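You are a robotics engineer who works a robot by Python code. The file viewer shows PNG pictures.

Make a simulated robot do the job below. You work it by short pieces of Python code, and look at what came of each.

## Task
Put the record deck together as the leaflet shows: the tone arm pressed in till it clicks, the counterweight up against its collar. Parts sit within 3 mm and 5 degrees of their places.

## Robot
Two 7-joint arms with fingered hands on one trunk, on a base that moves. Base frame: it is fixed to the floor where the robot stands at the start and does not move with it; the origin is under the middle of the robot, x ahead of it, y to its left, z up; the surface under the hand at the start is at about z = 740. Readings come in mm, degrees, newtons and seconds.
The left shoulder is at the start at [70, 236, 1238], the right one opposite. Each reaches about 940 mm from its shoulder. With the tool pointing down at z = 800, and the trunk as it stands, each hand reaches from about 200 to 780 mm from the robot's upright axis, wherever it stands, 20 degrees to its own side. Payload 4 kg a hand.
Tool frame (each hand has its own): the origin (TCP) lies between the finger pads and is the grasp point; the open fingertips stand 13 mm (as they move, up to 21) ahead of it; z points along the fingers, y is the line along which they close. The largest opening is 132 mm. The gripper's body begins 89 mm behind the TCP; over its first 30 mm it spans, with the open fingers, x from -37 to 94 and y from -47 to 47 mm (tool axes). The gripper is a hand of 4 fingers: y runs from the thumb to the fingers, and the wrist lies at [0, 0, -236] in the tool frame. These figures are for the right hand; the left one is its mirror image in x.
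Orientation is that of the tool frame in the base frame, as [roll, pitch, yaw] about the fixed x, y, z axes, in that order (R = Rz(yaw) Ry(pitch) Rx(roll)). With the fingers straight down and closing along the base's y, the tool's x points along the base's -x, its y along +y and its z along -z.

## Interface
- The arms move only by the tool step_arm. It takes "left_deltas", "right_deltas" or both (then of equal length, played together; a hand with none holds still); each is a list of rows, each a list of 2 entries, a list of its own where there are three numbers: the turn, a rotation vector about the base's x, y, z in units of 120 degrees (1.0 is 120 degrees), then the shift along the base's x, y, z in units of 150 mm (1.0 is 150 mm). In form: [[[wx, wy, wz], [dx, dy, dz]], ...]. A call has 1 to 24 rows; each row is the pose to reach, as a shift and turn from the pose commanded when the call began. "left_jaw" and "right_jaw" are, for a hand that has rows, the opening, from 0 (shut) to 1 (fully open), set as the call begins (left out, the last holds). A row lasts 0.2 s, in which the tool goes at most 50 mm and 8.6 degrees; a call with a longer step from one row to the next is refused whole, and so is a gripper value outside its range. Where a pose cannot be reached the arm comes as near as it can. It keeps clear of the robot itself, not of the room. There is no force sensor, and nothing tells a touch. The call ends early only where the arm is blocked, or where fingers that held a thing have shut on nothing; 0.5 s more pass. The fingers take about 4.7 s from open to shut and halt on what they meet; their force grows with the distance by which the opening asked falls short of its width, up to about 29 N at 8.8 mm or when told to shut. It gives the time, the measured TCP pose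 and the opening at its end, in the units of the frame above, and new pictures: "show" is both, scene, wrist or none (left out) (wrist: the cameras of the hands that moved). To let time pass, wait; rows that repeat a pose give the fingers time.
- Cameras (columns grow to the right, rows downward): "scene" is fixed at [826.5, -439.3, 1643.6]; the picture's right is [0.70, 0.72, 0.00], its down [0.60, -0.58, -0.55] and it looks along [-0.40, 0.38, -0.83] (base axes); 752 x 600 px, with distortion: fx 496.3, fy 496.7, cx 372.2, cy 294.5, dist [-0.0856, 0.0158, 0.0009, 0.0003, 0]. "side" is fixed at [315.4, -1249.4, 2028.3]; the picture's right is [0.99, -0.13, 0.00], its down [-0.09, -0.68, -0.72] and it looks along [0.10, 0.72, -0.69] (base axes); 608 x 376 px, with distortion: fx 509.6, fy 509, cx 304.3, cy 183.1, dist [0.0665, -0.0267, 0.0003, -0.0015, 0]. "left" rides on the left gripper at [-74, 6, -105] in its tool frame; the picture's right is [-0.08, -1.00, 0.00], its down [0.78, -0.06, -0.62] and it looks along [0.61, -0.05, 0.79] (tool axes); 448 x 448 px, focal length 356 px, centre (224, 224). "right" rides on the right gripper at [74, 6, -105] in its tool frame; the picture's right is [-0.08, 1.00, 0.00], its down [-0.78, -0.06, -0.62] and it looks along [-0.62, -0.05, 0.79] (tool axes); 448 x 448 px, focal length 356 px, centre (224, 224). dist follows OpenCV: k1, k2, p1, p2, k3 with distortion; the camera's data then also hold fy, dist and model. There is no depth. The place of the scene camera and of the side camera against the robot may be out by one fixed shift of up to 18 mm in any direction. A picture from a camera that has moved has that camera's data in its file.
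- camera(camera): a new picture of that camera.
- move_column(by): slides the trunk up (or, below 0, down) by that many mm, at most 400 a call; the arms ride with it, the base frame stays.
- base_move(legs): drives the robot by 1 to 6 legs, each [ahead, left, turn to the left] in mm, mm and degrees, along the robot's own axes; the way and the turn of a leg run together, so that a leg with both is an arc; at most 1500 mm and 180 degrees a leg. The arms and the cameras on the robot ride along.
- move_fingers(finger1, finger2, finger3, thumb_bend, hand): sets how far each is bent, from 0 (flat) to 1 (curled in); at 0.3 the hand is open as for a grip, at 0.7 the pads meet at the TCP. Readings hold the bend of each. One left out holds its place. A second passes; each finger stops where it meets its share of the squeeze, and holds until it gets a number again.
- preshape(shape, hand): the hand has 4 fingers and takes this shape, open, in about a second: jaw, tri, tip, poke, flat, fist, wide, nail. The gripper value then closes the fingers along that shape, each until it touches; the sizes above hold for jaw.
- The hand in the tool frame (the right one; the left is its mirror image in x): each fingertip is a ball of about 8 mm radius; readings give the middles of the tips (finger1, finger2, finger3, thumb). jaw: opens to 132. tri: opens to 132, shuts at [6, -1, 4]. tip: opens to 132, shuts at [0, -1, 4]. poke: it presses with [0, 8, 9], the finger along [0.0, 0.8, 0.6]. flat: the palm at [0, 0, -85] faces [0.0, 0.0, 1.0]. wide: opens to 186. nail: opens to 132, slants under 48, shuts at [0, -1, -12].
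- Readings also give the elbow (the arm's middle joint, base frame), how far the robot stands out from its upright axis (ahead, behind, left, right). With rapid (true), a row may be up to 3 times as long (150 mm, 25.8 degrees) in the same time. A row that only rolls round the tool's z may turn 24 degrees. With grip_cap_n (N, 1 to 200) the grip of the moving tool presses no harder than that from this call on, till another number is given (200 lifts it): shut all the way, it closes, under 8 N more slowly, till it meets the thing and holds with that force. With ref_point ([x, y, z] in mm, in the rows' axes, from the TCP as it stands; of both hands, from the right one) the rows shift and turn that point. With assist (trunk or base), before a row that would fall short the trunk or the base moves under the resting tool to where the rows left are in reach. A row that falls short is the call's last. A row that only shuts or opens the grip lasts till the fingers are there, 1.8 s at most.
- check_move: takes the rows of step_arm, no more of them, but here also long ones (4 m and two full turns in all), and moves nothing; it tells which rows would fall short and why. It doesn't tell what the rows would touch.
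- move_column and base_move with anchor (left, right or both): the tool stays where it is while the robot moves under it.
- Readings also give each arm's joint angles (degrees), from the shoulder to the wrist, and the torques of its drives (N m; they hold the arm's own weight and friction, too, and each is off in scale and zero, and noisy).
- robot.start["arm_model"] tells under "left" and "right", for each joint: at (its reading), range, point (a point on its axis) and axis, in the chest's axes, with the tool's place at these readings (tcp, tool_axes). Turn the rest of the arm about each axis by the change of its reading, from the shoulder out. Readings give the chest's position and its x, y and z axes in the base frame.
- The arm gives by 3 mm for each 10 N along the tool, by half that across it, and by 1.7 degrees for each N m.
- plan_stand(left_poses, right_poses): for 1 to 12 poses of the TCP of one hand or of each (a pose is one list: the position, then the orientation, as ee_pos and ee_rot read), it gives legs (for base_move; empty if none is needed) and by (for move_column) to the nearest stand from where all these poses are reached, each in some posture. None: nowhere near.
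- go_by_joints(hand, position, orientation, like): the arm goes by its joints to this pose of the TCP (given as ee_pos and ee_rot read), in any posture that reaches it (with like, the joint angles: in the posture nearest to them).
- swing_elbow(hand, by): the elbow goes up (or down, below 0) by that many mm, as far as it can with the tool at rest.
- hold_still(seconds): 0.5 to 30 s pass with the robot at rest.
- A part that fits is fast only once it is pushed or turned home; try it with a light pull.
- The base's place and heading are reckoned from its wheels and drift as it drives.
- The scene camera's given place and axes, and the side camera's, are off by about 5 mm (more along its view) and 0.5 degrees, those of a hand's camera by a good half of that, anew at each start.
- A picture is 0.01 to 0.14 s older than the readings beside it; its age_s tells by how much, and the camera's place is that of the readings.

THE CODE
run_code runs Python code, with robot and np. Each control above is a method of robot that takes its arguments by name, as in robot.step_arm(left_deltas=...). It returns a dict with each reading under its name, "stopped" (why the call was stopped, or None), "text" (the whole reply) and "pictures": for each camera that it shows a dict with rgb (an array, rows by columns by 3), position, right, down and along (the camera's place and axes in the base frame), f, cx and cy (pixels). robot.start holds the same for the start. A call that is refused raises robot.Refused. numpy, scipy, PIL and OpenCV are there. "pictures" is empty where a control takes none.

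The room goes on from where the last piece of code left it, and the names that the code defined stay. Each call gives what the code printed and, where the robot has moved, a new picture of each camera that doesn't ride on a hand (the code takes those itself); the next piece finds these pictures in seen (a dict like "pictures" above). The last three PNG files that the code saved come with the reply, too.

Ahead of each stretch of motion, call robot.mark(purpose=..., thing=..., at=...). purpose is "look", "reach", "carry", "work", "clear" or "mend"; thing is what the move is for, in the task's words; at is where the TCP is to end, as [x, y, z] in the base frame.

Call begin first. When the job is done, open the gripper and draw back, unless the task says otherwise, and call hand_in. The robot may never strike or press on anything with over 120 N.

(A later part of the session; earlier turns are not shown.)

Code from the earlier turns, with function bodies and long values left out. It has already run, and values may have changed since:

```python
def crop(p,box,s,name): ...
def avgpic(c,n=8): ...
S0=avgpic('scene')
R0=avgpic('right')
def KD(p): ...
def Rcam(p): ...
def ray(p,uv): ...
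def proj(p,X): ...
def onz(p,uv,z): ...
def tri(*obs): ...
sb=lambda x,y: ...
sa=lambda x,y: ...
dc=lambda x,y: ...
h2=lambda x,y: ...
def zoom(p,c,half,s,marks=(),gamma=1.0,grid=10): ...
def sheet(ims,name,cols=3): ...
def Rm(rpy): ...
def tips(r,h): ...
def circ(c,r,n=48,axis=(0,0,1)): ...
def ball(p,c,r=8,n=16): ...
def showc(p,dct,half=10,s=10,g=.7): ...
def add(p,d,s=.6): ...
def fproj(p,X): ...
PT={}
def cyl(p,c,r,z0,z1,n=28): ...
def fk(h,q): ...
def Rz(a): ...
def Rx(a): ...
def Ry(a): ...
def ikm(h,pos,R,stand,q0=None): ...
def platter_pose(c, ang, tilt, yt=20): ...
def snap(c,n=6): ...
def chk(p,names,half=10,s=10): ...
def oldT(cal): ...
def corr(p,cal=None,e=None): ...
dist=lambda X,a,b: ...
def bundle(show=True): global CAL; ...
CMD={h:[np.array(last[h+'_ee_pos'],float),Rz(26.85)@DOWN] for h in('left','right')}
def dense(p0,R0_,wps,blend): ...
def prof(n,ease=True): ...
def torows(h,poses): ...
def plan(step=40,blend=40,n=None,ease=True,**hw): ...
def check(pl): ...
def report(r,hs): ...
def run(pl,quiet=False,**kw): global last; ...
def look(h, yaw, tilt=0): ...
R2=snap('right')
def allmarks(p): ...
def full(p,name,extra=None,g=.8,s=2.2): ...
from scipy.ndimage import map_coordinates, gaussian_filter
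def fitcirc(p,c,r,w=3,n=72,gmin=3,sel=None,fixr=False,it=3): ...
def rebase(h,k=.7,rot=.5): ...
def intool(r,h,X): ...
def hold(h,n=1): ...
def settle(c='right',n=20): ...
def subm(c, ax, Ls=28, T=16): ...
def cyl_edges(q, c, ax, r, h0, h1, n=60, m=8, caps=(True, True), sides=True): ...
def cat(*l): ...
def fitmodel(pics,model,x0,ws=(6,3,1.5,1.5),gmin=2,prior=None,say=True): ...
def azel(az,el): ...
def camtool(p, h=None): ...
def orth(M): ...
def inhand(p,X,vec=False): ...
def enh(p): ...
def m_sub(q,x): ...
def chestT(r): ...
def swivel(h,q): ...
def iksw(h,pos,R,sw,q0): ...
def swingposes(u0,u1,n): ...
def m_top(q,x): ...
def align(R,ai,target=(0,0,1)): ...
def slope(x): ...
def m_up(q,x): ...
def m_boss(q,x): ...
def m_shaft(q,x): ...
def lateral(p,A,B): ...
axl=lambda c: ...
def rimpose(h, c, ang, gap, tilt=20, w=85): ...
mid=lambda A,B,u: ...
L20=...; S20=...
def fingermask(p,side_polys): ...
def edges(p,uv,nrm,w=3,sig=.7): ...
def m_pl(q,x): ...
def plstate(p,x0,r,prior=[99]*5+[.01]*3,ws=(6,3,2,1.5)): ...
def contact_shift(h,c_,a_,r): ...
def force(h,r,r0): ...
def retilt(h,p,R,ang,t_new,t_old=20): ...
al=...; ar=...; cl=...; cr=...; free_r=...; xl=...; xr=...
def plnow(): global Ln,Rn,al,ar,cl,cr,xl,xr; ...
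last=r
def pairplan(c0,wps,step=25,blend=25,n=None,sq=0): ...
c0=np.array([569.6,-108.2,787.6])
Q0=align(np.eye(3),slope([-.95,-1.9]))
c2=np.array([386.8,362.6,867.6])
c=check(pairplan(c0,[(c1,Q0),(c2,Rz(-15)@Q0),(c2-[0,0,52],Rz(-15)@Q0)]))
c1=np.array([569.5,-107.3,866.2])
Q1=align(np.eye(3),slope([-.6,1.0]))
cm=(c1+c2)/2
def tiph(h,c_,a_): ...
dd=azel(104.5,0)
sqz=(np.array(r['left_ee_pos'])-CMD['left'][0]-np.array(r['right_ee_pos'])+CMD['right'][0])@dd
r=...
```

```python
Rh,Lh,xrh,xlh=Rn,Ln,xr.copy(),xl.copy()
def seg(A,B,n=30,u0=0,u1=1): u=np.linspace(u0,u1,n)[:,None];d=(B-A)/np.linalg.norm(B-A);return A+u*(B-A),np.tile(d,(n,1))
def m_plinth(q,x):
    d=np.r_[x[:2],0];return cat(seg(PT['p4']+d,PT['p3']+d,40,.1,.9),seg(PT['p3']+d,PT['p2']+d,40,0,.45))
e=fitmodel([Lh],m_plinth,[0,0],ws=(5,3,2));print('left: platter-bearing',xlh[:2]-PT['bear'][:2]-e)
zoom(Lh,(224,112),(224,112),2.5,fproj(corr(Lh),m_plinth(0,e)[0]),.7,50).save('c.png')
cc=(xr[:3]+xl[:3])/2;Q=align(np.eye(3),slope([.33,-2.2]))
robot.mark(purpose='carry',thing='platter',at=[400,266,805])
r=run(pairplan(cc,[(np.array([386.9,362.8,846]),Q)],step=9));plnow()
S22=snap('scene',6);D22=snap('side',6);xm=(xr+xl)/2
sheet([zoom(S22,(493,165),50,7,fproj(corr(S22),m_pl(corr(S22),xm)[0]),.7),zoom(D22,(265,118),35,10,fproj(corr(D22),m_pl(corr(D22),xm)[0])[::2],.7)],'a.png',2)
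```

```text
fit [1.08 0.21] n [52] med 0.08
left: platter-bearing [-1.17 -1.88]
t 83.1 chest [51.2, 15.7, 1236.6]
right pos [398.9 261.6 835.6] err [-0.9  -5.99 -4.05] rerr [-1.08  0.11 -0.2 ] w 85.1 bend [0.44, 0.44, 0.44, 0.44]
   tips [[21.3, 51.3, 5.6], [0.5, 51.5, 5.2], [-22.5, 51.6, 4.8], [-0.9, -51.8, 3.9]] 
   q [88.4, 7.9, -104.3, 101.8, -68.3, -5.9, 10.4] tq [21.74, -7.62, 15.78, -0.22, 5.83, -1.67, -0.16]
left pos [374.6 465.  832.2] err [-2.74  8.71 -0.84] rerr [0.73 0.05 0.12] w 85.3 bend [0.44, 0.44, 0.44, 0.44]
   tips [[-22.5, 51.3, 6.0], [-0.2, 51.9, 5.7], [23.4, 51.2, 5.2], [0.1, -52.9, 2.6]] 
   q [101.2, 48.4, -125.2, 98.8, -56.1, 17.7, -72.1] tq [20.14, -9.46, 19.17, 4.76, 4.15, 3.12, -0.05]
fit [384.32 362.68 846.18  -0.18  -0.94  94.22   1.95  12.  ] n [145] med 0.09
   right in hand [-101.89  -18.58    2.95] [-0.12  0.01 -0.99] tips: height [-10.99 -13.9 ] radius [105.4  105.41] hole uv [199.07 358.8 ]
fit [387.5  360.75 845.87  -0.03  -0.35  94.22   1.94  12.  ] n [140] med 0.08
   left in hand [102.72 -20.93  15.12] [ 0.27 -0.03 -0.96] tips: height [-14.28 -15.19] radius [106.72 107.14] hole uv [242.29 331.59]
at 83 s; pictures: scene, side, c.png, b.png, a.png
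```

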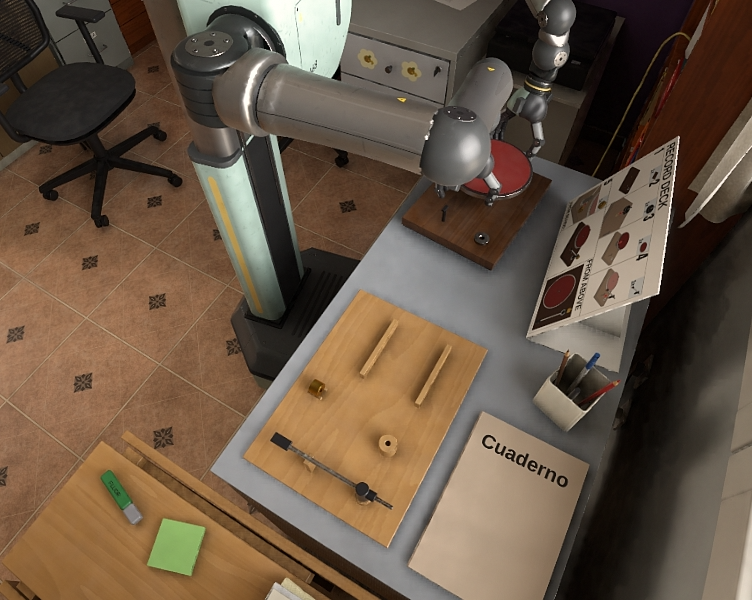

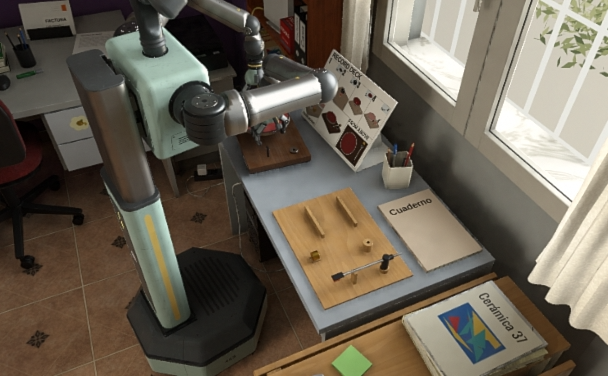

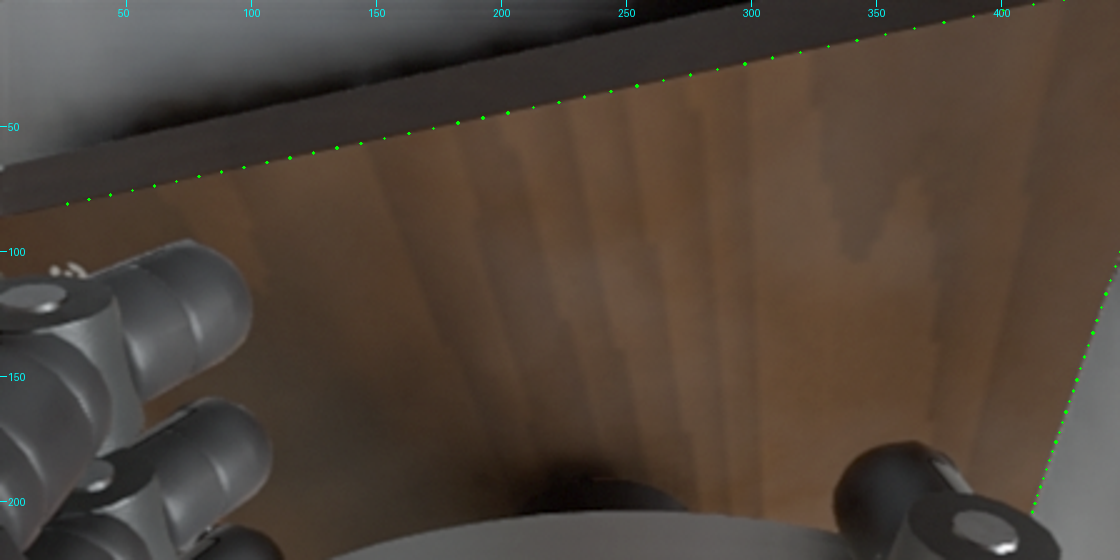

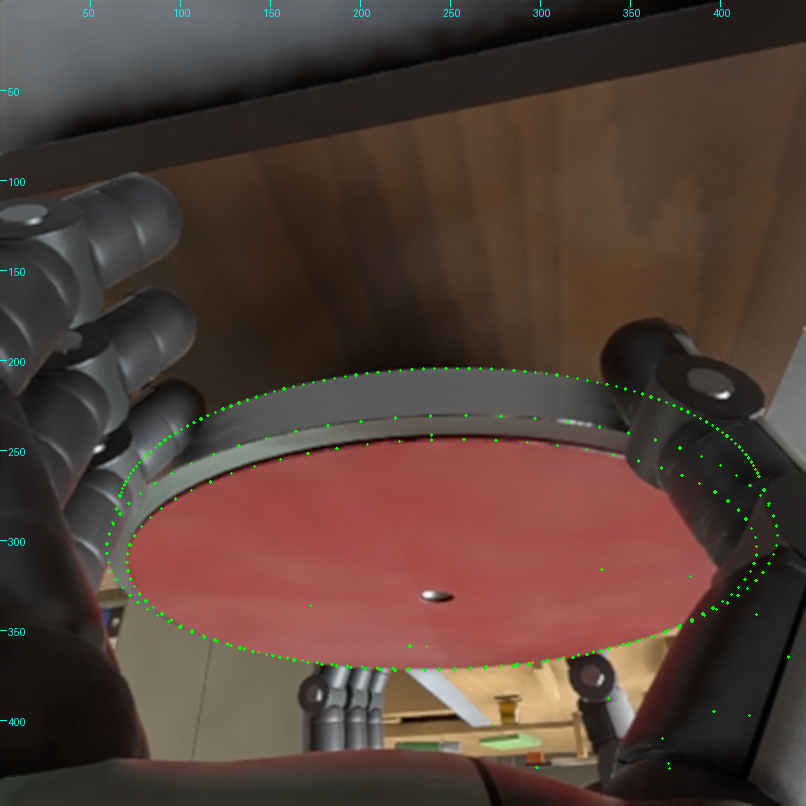

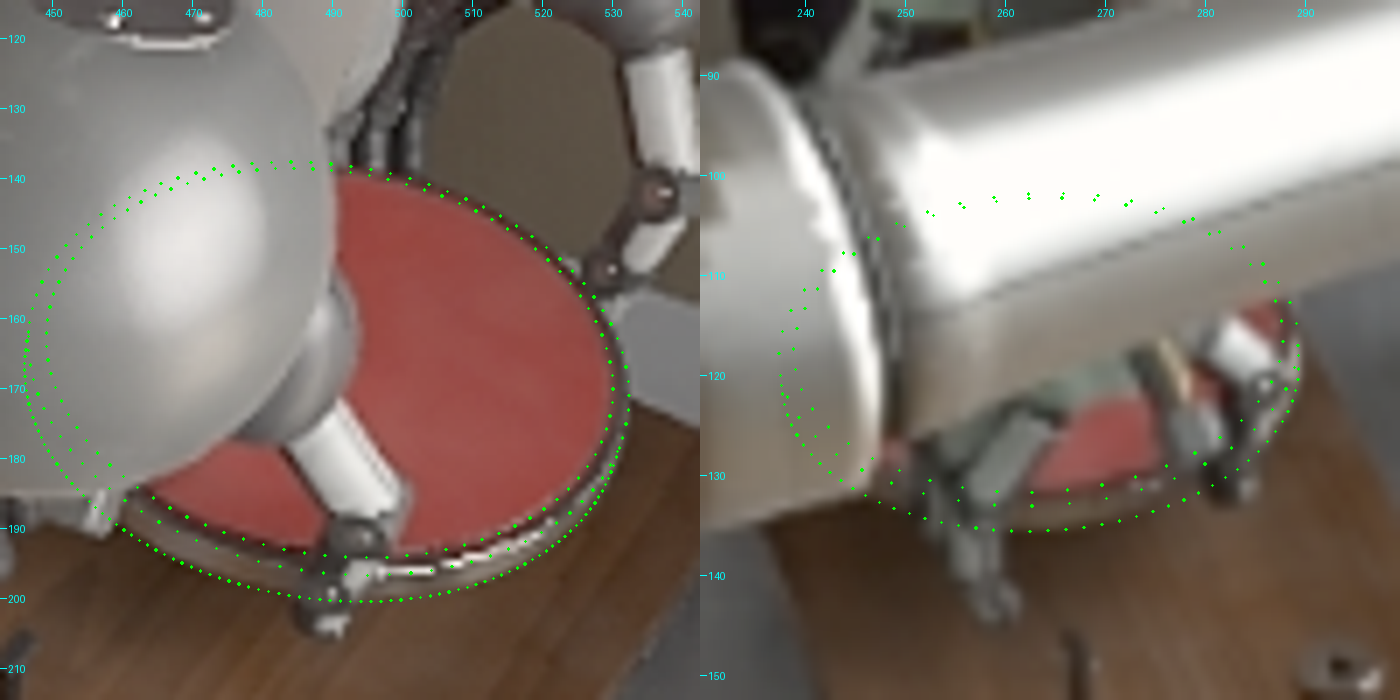

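```python
def scene_platter(Sx,xm,dv=0):
    fingermask(Sx,[[(430,120),(493,120),(493,152+dv),(497,165+dv),(494,172+dv),(505,186+dv),(503,210+dv),(482,210+dv),(484,188+dv),(480,181+dv),(460,188+dv),(455,196+dv),(430,196+dv)]])
    a=Sx['rgb'].astype(float);Sx['_f']=gaussian_filter(a,(.5,.5,0))
    def m(q,x):
        ax=slope(xm[3:5]);c=np.r_[x[:2],xm[2]];return cyl_edges(q,c,ax,x[2],-2,0,n=200,caps=(False,True),sides=False)
    x1=fitmodel([Sx],m,np.r_[xm[:2],93.5],ws=(1.5,1.2,1),gmin=8)
    Sx['_f']=gaussian_filter(np.repeat((a[...,0]-(a[...,1]+a[...,2])/2)[...,None],3,2),(.5,.5,0))
    x2=fitmodel([Sx],m,np.r_[xm[:2],93.5],ws=(1.5,1.2,1),gmin=8);return x1,x2
s1,s2=scene_platter(S22,xm)
e=fitmodel([Ln],m_plinth,[0,0],ws=(5,3,2));print('left: platter-bearing',xl[:2]-PT['bear'][:2]-e)
enh(S20);fingermask(S20,[[(470,160),(491,160),(489,175),(483,190),(470,195)]])
def m_d(q,x): return cyl_edges(q,np.r_[x[:2],793.5],np.array([0,0,1.]),x[2],-7,7,n=60,m=2)
fitmodel([S20],m_d,[387.5,363.5,27.5],ws=(1.5,1.2,1),gmin=2,prior=[9,9,.3])
Lh2=enh(dict(Lh));Lh2['mask']=np.ones((448,448),np.uint8);Lh2['mask'][185:202,205:280]=0
def m_d2(q,x): return cyl_edges(q,np.r_[x[:2],793.5],np.array([0,0,1.]),27.5,-6.7,7,n=60,caps=(True,False),sides=False)
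dd=fitmodel([Lh2],m_d2,[387.5,363.5],ws=(4,2,1.5),gmin=.8);print('earlier: platter-disc',xlh[:2]-dd)
sheet([zoom(S20,(488,180),20,12,fproj(corr(S20),m_d(corr(S20),[387.5,363.5,27.5])[0]),.6),zoom(Lh2,(240,197),40,6,fproj(corr(Lh2),m_d2(corr(Lh2),dd)[0])[::2],.4)],'a.png',2)
```

```text
fit [386.96 362.51  93.02] n [85] med 0.13
fit [386.06 362.38  93.48] n [98] med 0.07
numpy/_core/fromnumeric.py:3860: RuntimeWarning: Mean of empty slice.
  return _methods._mean(a, axis=axis, dtype=dtype,
numpy/_core/_methods.py:144: RuntimeWarning: invalid value encountered in scalar divide
  ret = ret.dtype.type(ret / rcount)
fit [-900388.16 -170987.22] n [0] med nan
left: platter-bearing [900388.08 170984.4 ]
fit [388.34 363.28  27.53] n [57] med 0.06
fit [388.2 364.6] n [35] med 0.15
earlier: platter-disc [-0.72 -2.71]
at 83 s; pictures: a.png
```

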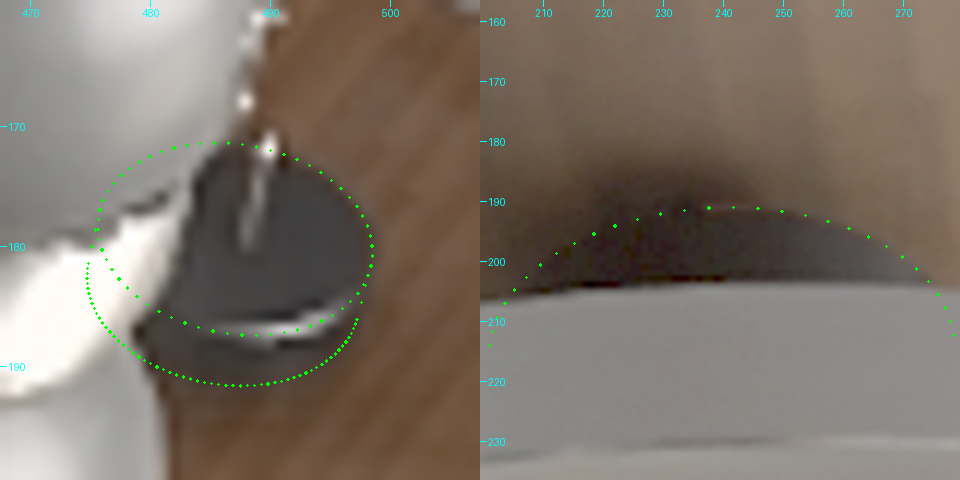

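```python
def left_rel(Lp,xl_):
    p=dict(Lp);p['mask']=np.zeros((448,448),np.uint8);p['mask'][95:,:110]=1;p['mask'][170:,:428]=1;p['mask'][240:]=1
    e=fitmodel([p],m_plinth,[0,0],ws=(5,3,2),prior=[20,20]);d=xl_[:2]-PT['bear'][:2]-e;print('left: platter-bearing',d);return e,d
e,d=left_rel(Ln,xl)
zoom(Ln,(224,130),(224,130),2.5,fproj(corr(Ln),m_plinth(0,e)[0]),.7,50).save('a.png')
```

```text
fit [ 3.1  -0.75] n [42] med 0.07
left: platter-bearing [-3.18 -2.06]
at 83 s; pictures: a.png
```

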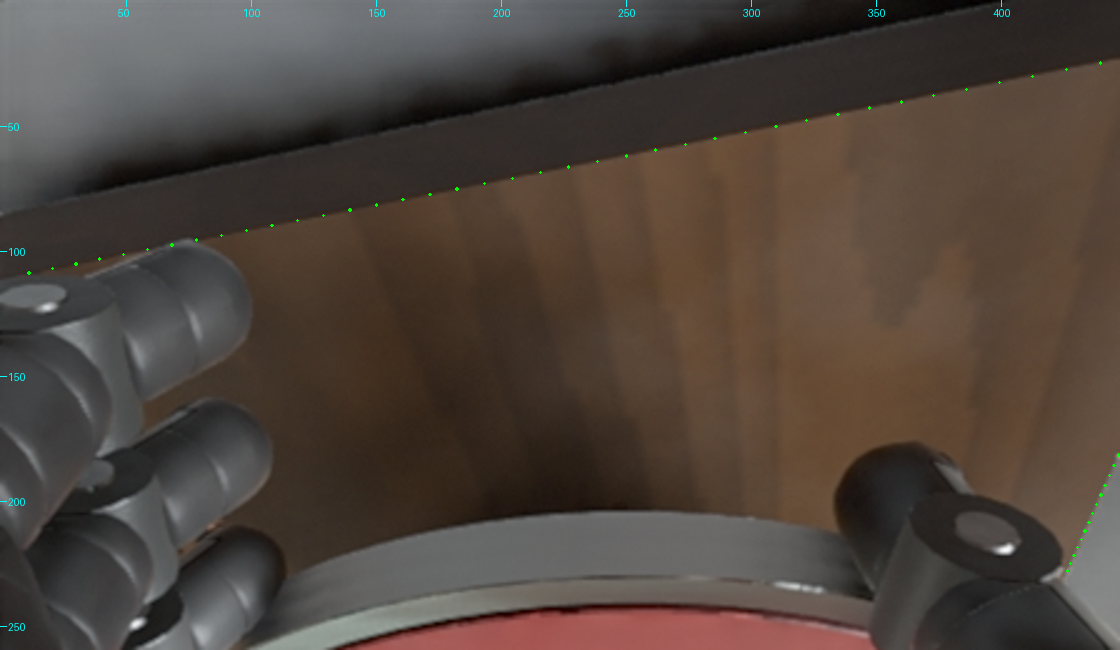

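```python
def both(ds,**kw):
    return run({h:[(CMD[h][0]+np.array(d,float),CMD[h][1]) for d in ds] for h in('right','left')},**kw)
hov=last
r=both([(2,1.4,-.5),(2,1.4,-2.5),(2,1.4,-5),(2,1.4,-7.5),(2,1.4,-10)])
print('dF',force('right',r,hov),force('left',r,hov));plnow();left_rel(Ln,xl)
S23=snap('scene',6);xm=(xr+xl)/2;scene_platter(S23,xm,2)
zoom(S23,(493,165),50,7,fproj(corr(S23),m_pl(corr(S23),xm)[0]),.7).save('c.png')
```

```text
t 84.5 chest [51.3, 15.8, 1236.6]
right pos [401.7 262.7 825.9] err [-0.1  -6.29 -3.75] rerr [-1.11  0.2  -0.09] w 86.1 bend [0.44, 0.44, 0.44, 0.44]
   tips [[21.3, 51.3, 5.6], [0.5, 51.5, 5.2], [-23.7, 50.8, 5.1], [0.0, -52.5, 4.2]] 
   q [87.5, 7.7, -105.0, 100.6, -67.4, -6.4, 9.2] tq [22.1, -6.56, 16.05, -0.54, 5.47, -1.66, -0.15]
left pos [376.6 466.4 819.9] err [-2.74  8.71 -3.14] rerr [0.63 0.07 0.52] w 85.8 bend [0.44, 0.44, 0.44, 0.44]
   tips [[-22.5, 51.3, 6.0], [-0.2, 51.9, 5.7], [23.4, 51.2, 5.2], [0.5, -53.2, 3.7]] 
   q [99.8, 47.8, -125.3, 97.3, -55.1, 17.4, -72.6] tq [19.74, -9.5, 18.59, 5.04, 3.54, 2.96, -0.03]
dF [-0.74  1.23 -1.87] [ 1.58 -1.1   0.09]
fit [387.11 364.66 835.66  -0.04  -0.18  94.22   1.95  12.  ] n [145] med 0.09
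   right in hand [-102.18  -19.24    4.45] [-0.13  0.01 -0.99] tips: height [-10.28 -13.44] radius [104.69 106.61] hole uv [198.06 356.65]
fit [388.57 361.69 834.32   0.32   0.42  94.22   1.94  12.  ] n [137] med 0.07
   left in hand [103.08 -20.88  15.15] [ 0.27 -0.03 -0.96] tips: height [-13.83 -15.43] radius [107.02 107.05] hole uv [242.14 331.91]
fit [ 1.35 -1.22] n [37] med 0.07
left: platter-bearing [-0.36 -0.66]
fit [388.7  364.12  93.48] n [83] med 0.09
fit [387.69 364.28  93.89] n [100] med 0.08
at 85 s; pictures: scene, side, a.png, b.png, c.png
```

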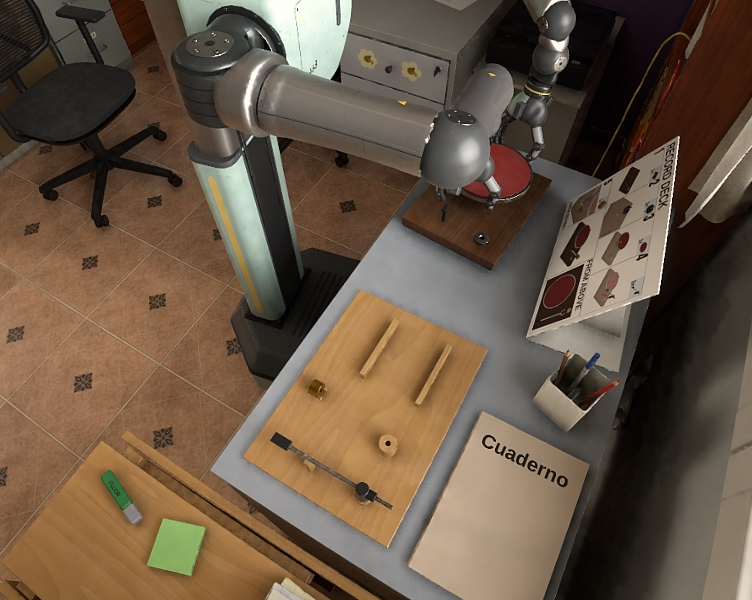

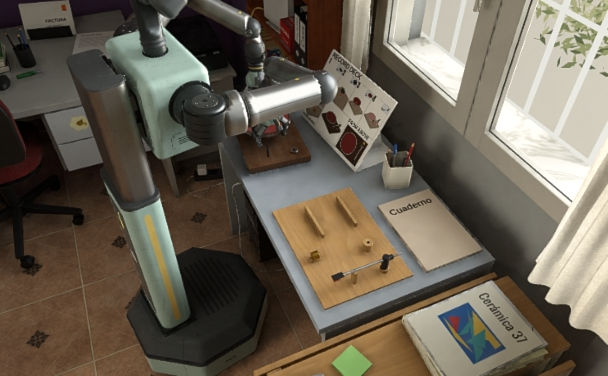

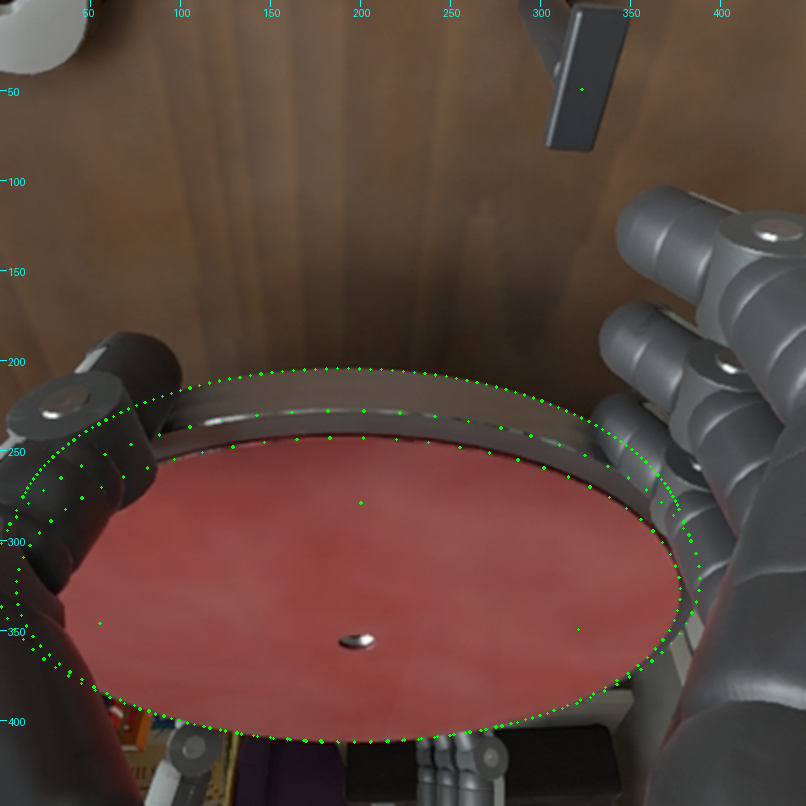

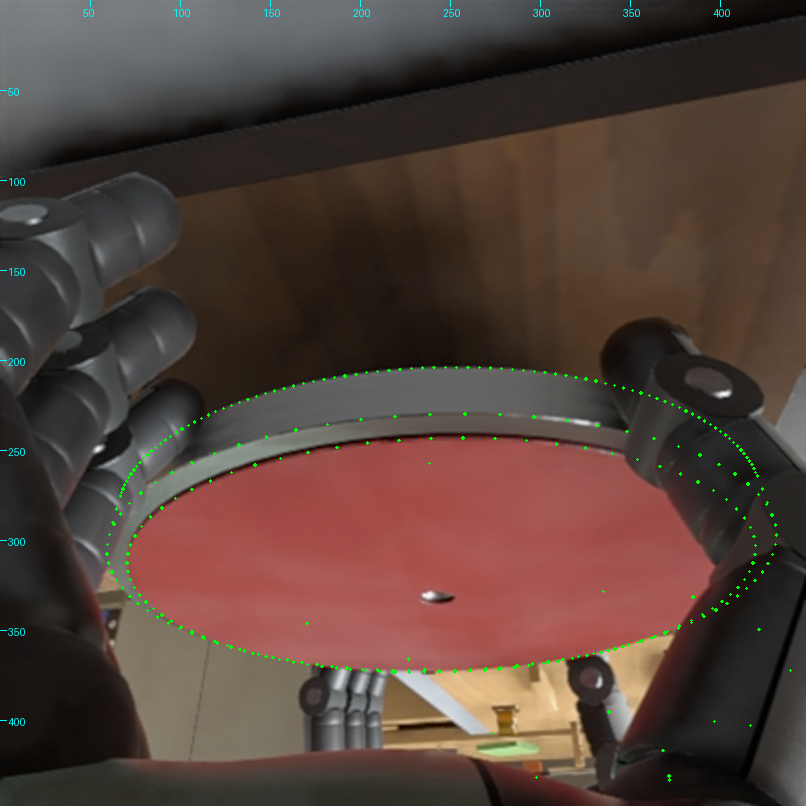

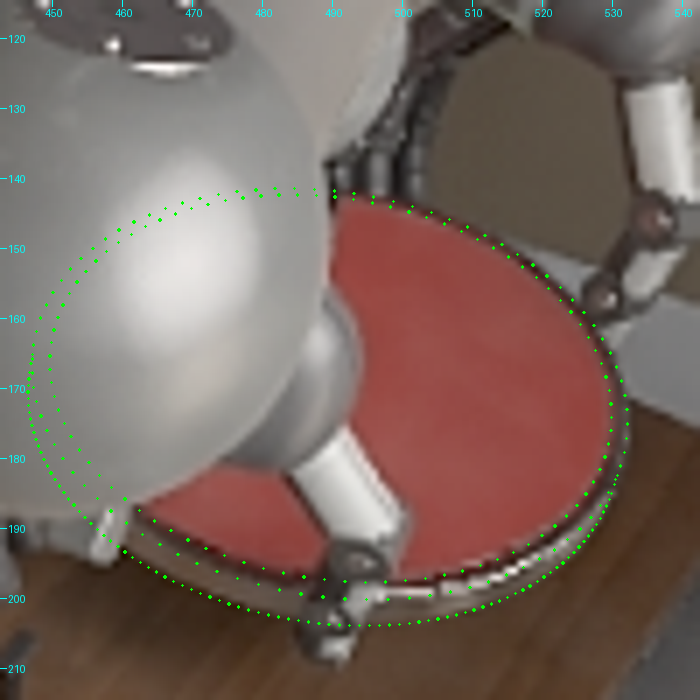

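```python
r=both([(0,0,-3),(0,0,-8),(0,0,-13),(0,0,-17),(0,0,-20),(0,0,-22)])
print('dF',force('right',r,hov),force('left',r,hov));plnow()
```

```text
t 86.2 chest [50.9, 15.5, 1236.6]
right pos [401.6 262.6 805. ] err [-0.2  -6.39 -2.65] rerr [-0.89  0.18 -0.3 ] w 85.5 bend [0.44, 0.44, 0.44, 0.44]
   tips [[21.3, 51.3, 5.6], [0.5, 51.5, 5.2], [-23.7, 50.8, 5.1], [0.0, -52.5, 4.2]] 
   q [85.4, 7.5, -106.4, 98.9, -65.7, -8.1, 7.7] tq [21.35, -6.38, 14.14, 0.05, 5.17, -1.39, -0.27]
left pos [377.  465.5 800.2] err [-2.34  7.81 -0.84] rerr [0.54 0.17 0.29] w 85.4 bend [0.44, 0.44, 0.44, 0.44]
   tips [[-22.5, 51.3, 6.0], [-0.2, 51.9, 5.7], [23.4, 51.2, 5.2], [0.5, -53.2, 3.7]] 
   q [97.1, 46.7, -125.6, 95.1, -53.3, 17.0, -73.6] tq [19.5, -9.2, 18.14, 4.13, 3.48, 2.75, 0.01]
dF [-0.06  2.33  1.25] [ 1.4  -2.    0.93]
fit [387.87 364.87 816.45   0.35  -0.25  94.22   1.95  12.  ] n [144] med 0.07
   right in hand [-102.16  -19.63    4.07] [-0.13  0.01 -0.99] tips: height [-11.15 -14.06] radius [104.85 106.39] hole uv [197.3  357.28]
fit [390.42 367.13 817.98  -1.11   0.22  94.22   1.95  12.  ] n [118] med 0.08
   left in hand [100.39 -21.9   11.77] [ 0.27 -0.02 -0.96] tips: height [-15.98 -19.14] radius [105.16 103.23] hole uv [244.66 334.26]
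at 86 s; pictures: scene, side, a.png, b.png
```

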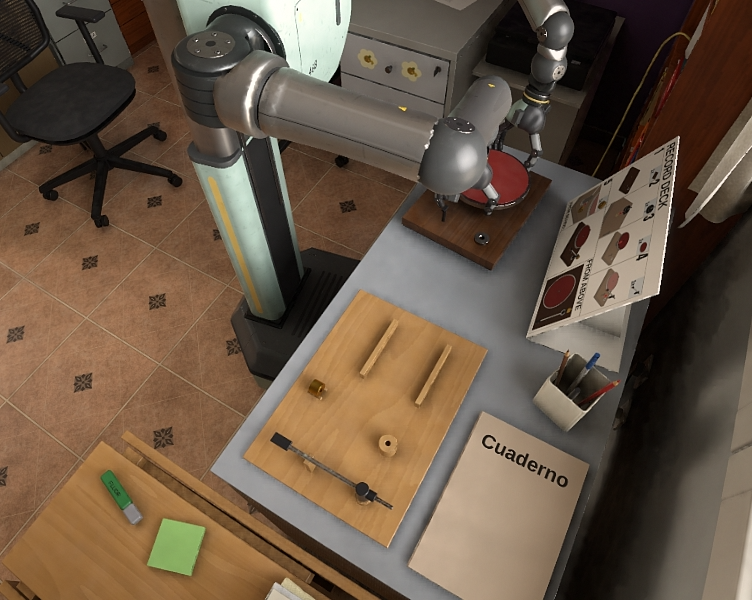

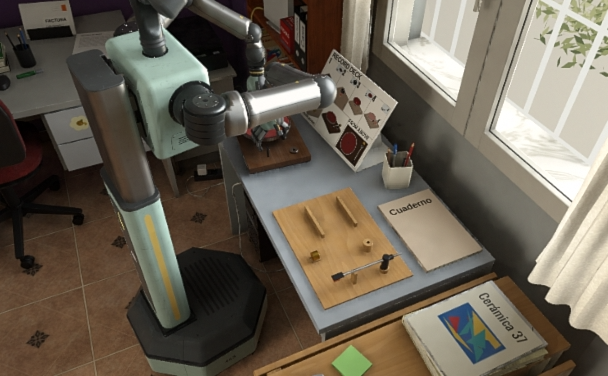

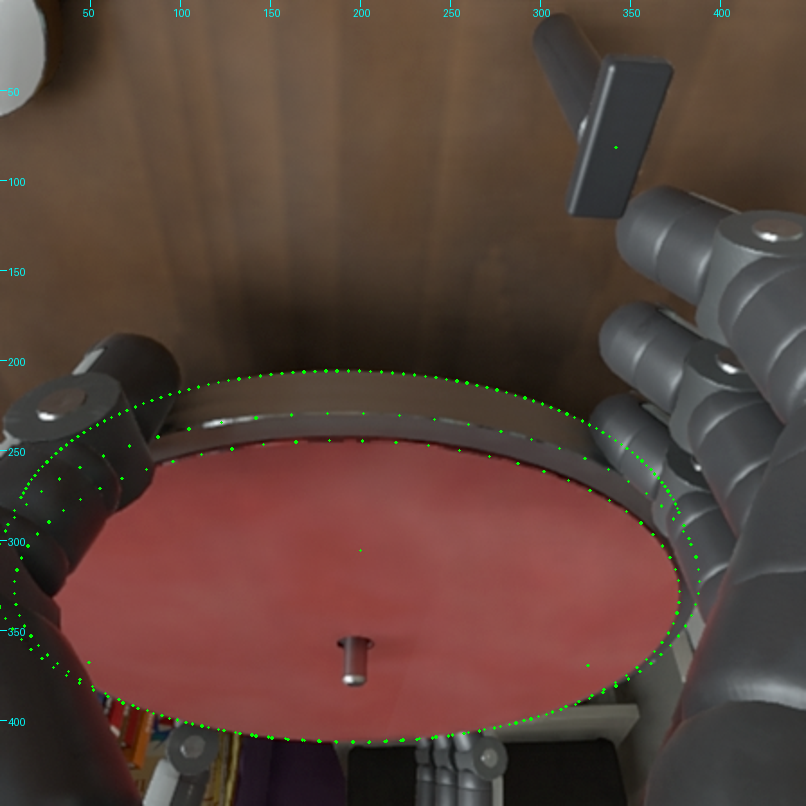

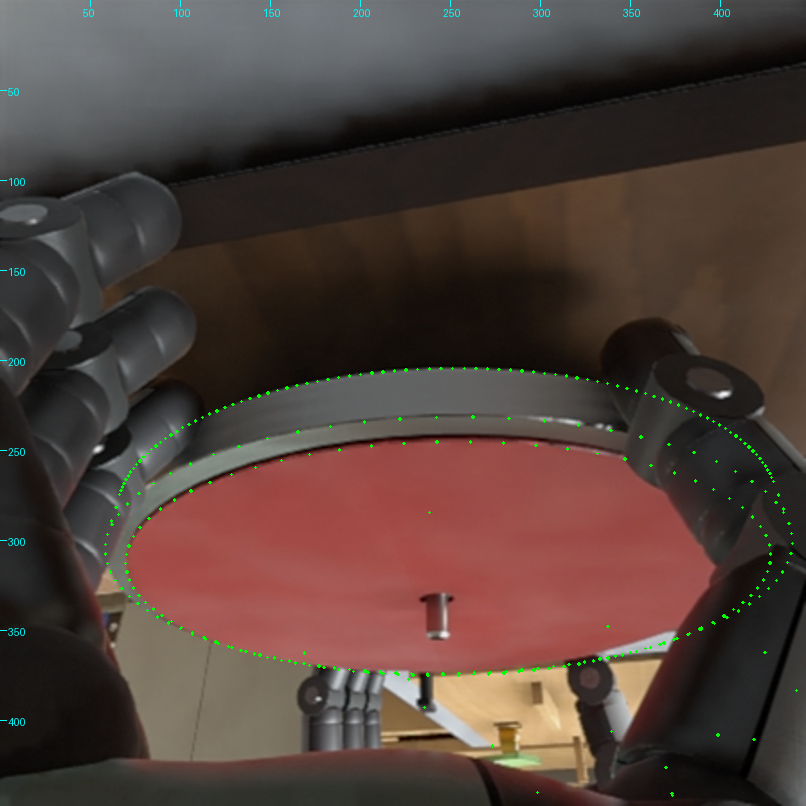

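```python
Rseat,Lseat=Rn,Ln
o2=azel(97,0);pR,RR=CMD['right'];pL,RL=CMD['left']
seq=[(4,-.5),(10,-.5),(17,0),(22,6),(24,22)]
rel={'right':[(pR-g*o2+[0,0,z],RR) for g,z in seq],'left':[(pL+g*o2+[0,0,z],RL) for g,z in seq]}
sv={h:list(v) for h,v in CMD.items()}
for h in CMD: CMD[h]=list(rel[h][-1])
pv=PT['piv'];ayaw=np.degrees(np.arctan2(*(PT['piv']-PT['head'])[[1,0]]));print(ayaw)
Ra=look('right',ayaw);RLp=look('left',-96,25)
atR,_=dense(*CMD['right'],[(CMD['right'][0]+[5,-10,65],RR),(np.r_[pv[:2]+[-10,20],900],Ra),(np.r_[pv[:2],862],Ra)],35)
atL,_=dense(*CMD['left'],[(CMD['left'][0]+[10,0,36],RL),(np.array([505,415,857]),RLp)],25)
CMD.update(sv)
v=np.array([25,36]+[44]*12+[40,32,22,13,5.]);u=np.minimum(np.cumsum(v)/v.sum(),1);print(_,v.sum())
uL=np.minimum(np.r_[np.cumsum([1.2]*6+[1,.8,.5,.2])/9.7,[1]*9],1)
pl={'right':rel['right']+[atR(x) for x in u],'left':rel['left']+[atL(x) for x in uL]}
print(max(np.linalg.norm(a[0]-b_[0]) for a,b_ in zip(pl['right'],pl['right'][1:])))
c=check(pl)
if 'every row is in reach' in c['text']:
    robot.mark(purpose='clear',thing='platter',at=[float(v) for v in rel['right'][2][0]])
    r=run({h:v[:3] for h,v in pl.items()},quiet=True)
    R24=snap('right',3);L24=snap('left',3)
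    robot.mark(purpose='reach',thing='tone arm',at=[float(pv[0]),float(pv[1]),810])
    r=run({h:v[3:] for h,v in pl.items()});print(r['right_elbow'],r['left_elbow'])
    R25=snap('right',4);L25=snap('left',4);S25=snap('scene',6);D25=snap('side',6)
    full(R25,'a.png');full(L25,'b.png');full(R24,'c.png',s=1.5)
```

```text
15.949638442377305
173.34345308970427 701.0
45.90443475893663
24 rows; every row is in reach
left fingertips at the last pose, as now bent (base frame): [[457.0, 438.0, 843.0], [455.0, 417.0, 853.0], [453.0, 397.0, 864.0], [558.0, 407.0, 855.0]]
right fingertips at the last pose, as now bent (base frame): [[656.0, -301.0, 857.0], [678.0, -294.0, 857.0], [701.0, -288.0, 857.0], [707.0, -395.0, 858.0]]
t 93.3 chest [52.1, 11.5, 1237.4]
right pos [ 692.2 -342.6  861.8] err [-0.41  0.37 -0.2 ] rerr [-0.07 -0.12 -0.25] w 84.0 bend [0.44, 0.44, 0.44, 0.45]
   tips [[21.3, 51.3, 5.6], [0.5, 51.5, 5.2], [-23.7, 50.8, 5.1], [0.0, -51.8, 3.9]] 
   q [102.7, 83.7, -115.6, 85.7, -76.7, 2.1, 13.1] tq [10.31, -5.9, 7.23, -0.21, 0.0, 0.1, 0.0]
left pos [504.3 415.3 857.1] err [-0.7  0.3  0.1] rerr [0.11 0.08 0.16] w 85.0 bend [0.44, 0.44, 0.44, 0.45]
   tips [[-22.5, 51.3, 6.0], [-0.2, 51.9, 5.7], [22.4, 51.4, 6.0], [-0.4, -53.3, 4.5]] 
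   q [95.7, 25.4, -121.3, 67.2, -58.8, 39.9, -75.9] tq [24.6, -0.86, 10.92, -0.99, 0.29, 0.37, 0.01]
[430.4, -441.4, 1240.7] [236.5, 513.3, 1252.2]
at 93 s; pictures: scene, side, a.png, b.png, c.png
```

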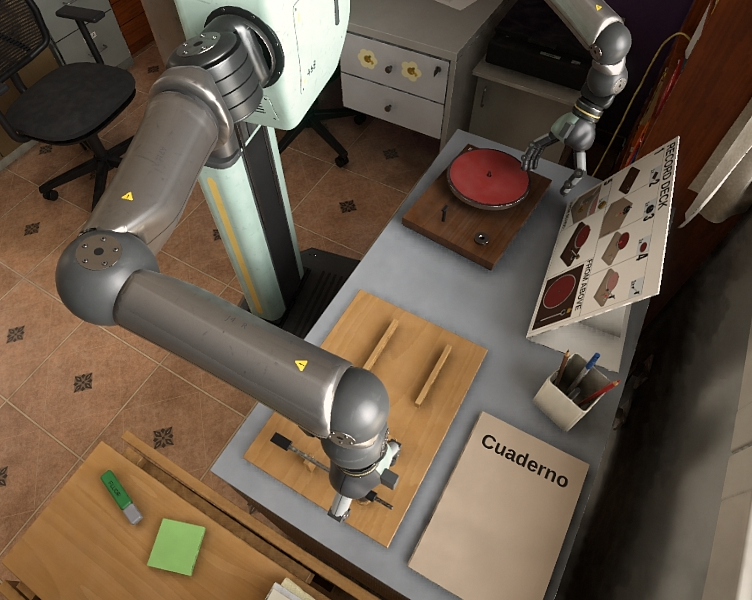

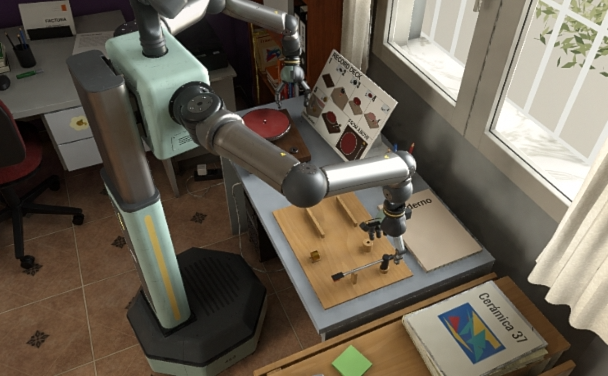

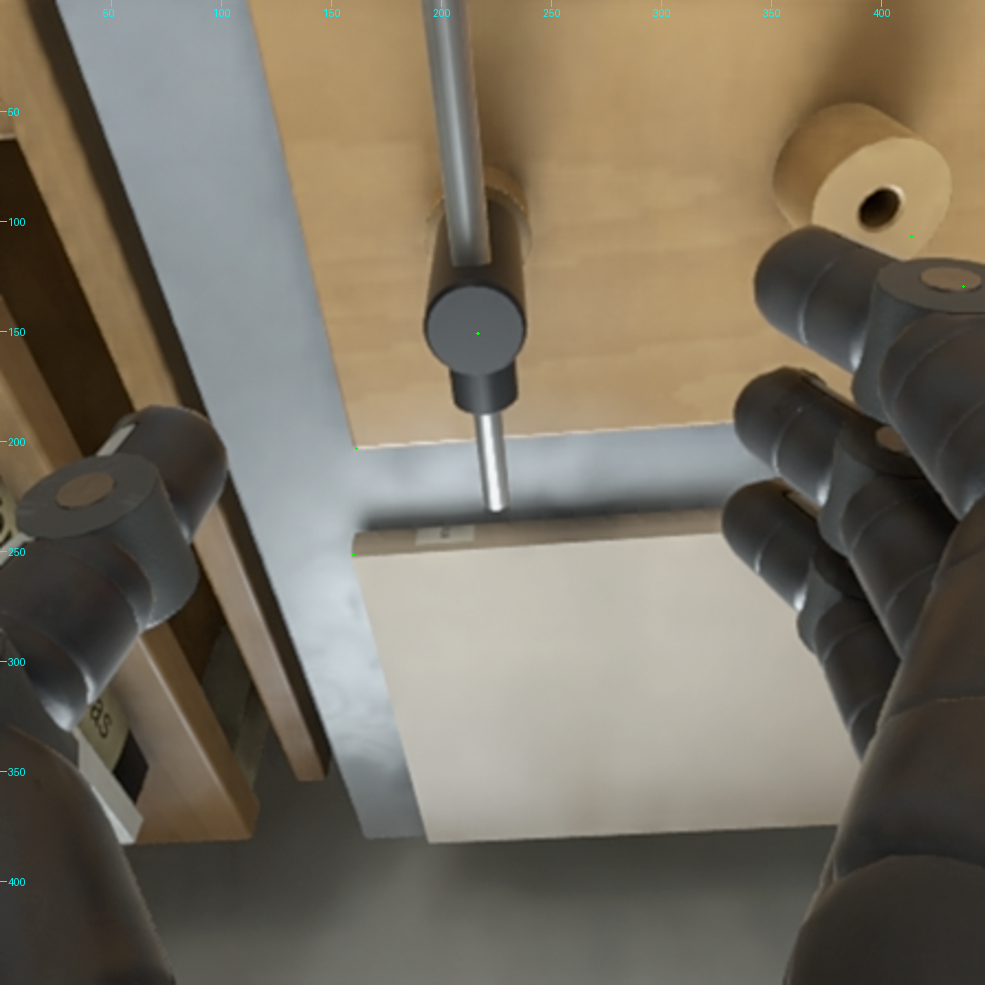

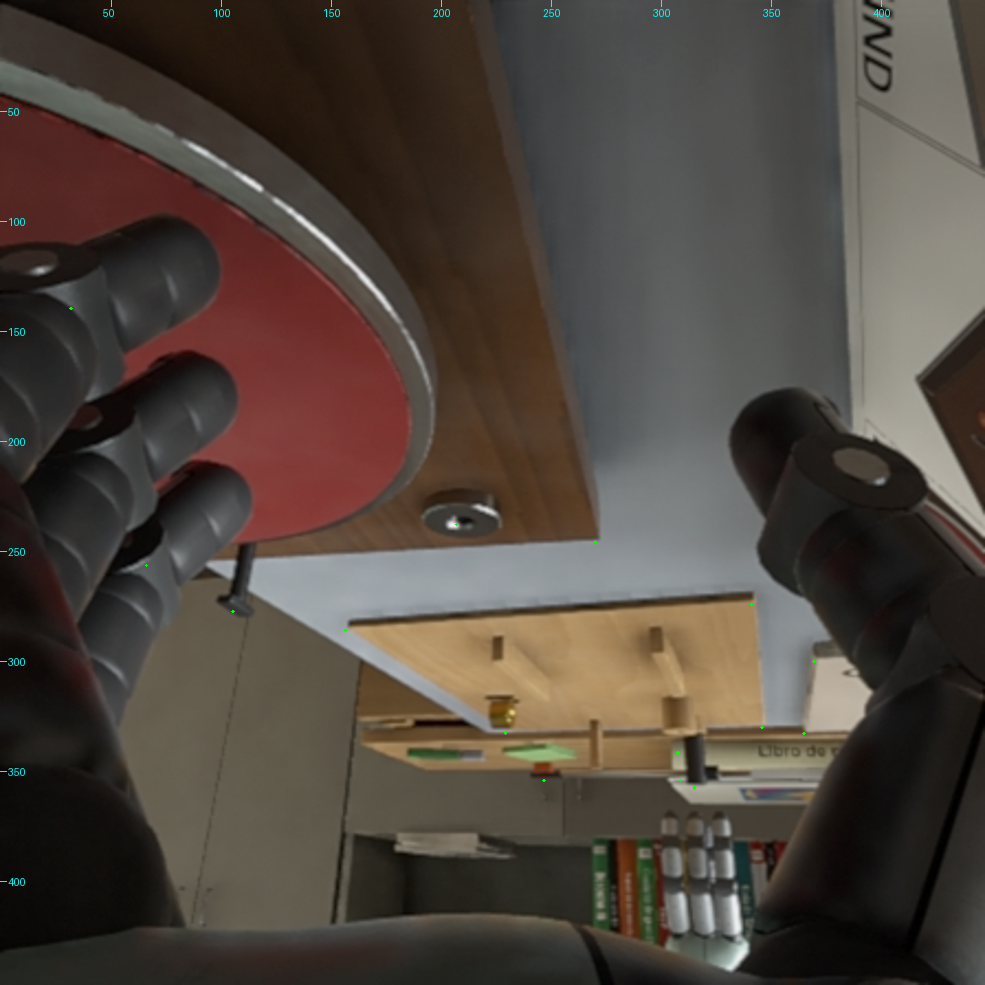

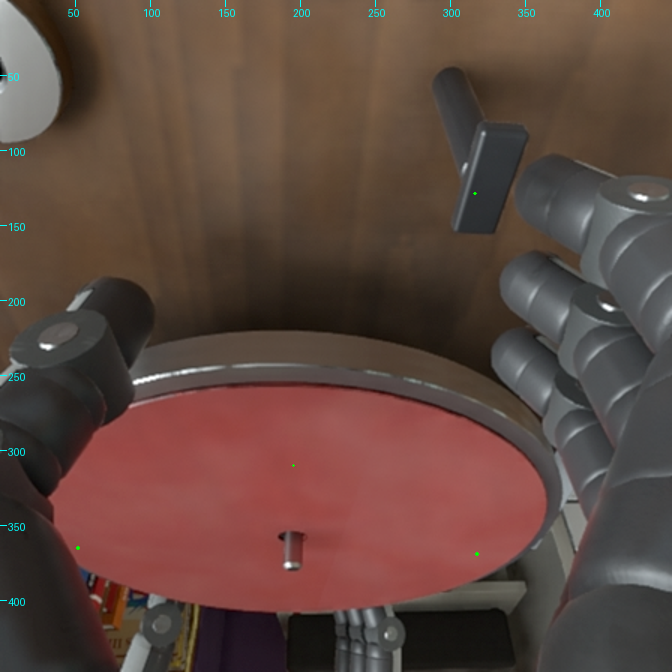

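```python
def m_pl4(q,x):
    c=np.array([400,325,0.]);f=lambda n:Rz(x[2])@(PT[n]-c)+c+np.r_[x[:2],0]
    return cat(seg(f('p1'),f('p4'),30,.05,.9),seg(f('p2'),f('p3'),30,.05,.5),seg(f('p1'),f('p2'),30,.05,.95),seg(f('p4'),f('p3'),30,.55,.95))
fitmodel([S0],m_pl4,[0,0,0],ws=(2,1.5));fitmodel([S25],m_pl4,[0,0,0],ws=(2,1.5))
def armR(x): return Rz(x[3])@Ry(x[4])@Rx(x[5])
GA=np.array([11,10.5,4,8,24,3,56,50.])
def m_armg(q,x,g=None):
    g=x[6:] if g is None else g;R=armR(x);c=x[:3];X,Z=R[:,0],R[:,2];t=c-g[1]*Z
    return cat(cyl_edges(q,c,Z,g[0],-g[7],-1,n=40,m=14,caps=(False,False)),cyl_edges(q,c,Z,g[0]-.9,-1,0,n=40,caps=(False,True),sides=False),
      cyl_edges(q,t,X,g[2],-135,-13,m=40,caps=(False,False)),cyl_edges(q,t,X,g[3],14,g[4],n=14,m=5,caps=(False,True)),cyl_edges(q,t,X,g[5],30,g[6],n=8,m=12,caps=(False,True)))
for p in (R25,R2,R0,L20,L25): enh(p)
xa=fitmodel([R25,R0,S0],m_armg,np.r_[692.2,-343.6,816,16,0,0,GA],ws=(3,2,1.5),gmin=1.5,prior=[9,9,9,9,.1,.1,3,1,3,3,5,3,5,.01])
sheet([zoom(R25,(215,125),(60,125),3.2,fproj(corr(R25),m_armg(corr(R25),xa)[0]),.6,20),zoom(L20,(285,360),(32,40),10,fproj(corr(L20),m_armg(corr(L20),xa)[0]),.6)],'a.png',2)
zoom(L25,(285,340),(65,30),10,fproj(corr(L25),m_armg(corr(L25),xa)[0])[::3],.7).save('b.png')
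```

```text
fit [ 0.15 -0.23 -0.05] n [112] med 0.11
fit [ 0.04 -0.22 -0.05] n [102] med 0.14
fit [ 692.48 -343.23  816.72   15.41   -0.01   -0.03   11.06   11.19    3.46    7.55   22.37    1.32   56.55   50.  ] n [132, 171, 175] med 0.20
at 93 s; pictures: a.png, b.png
```

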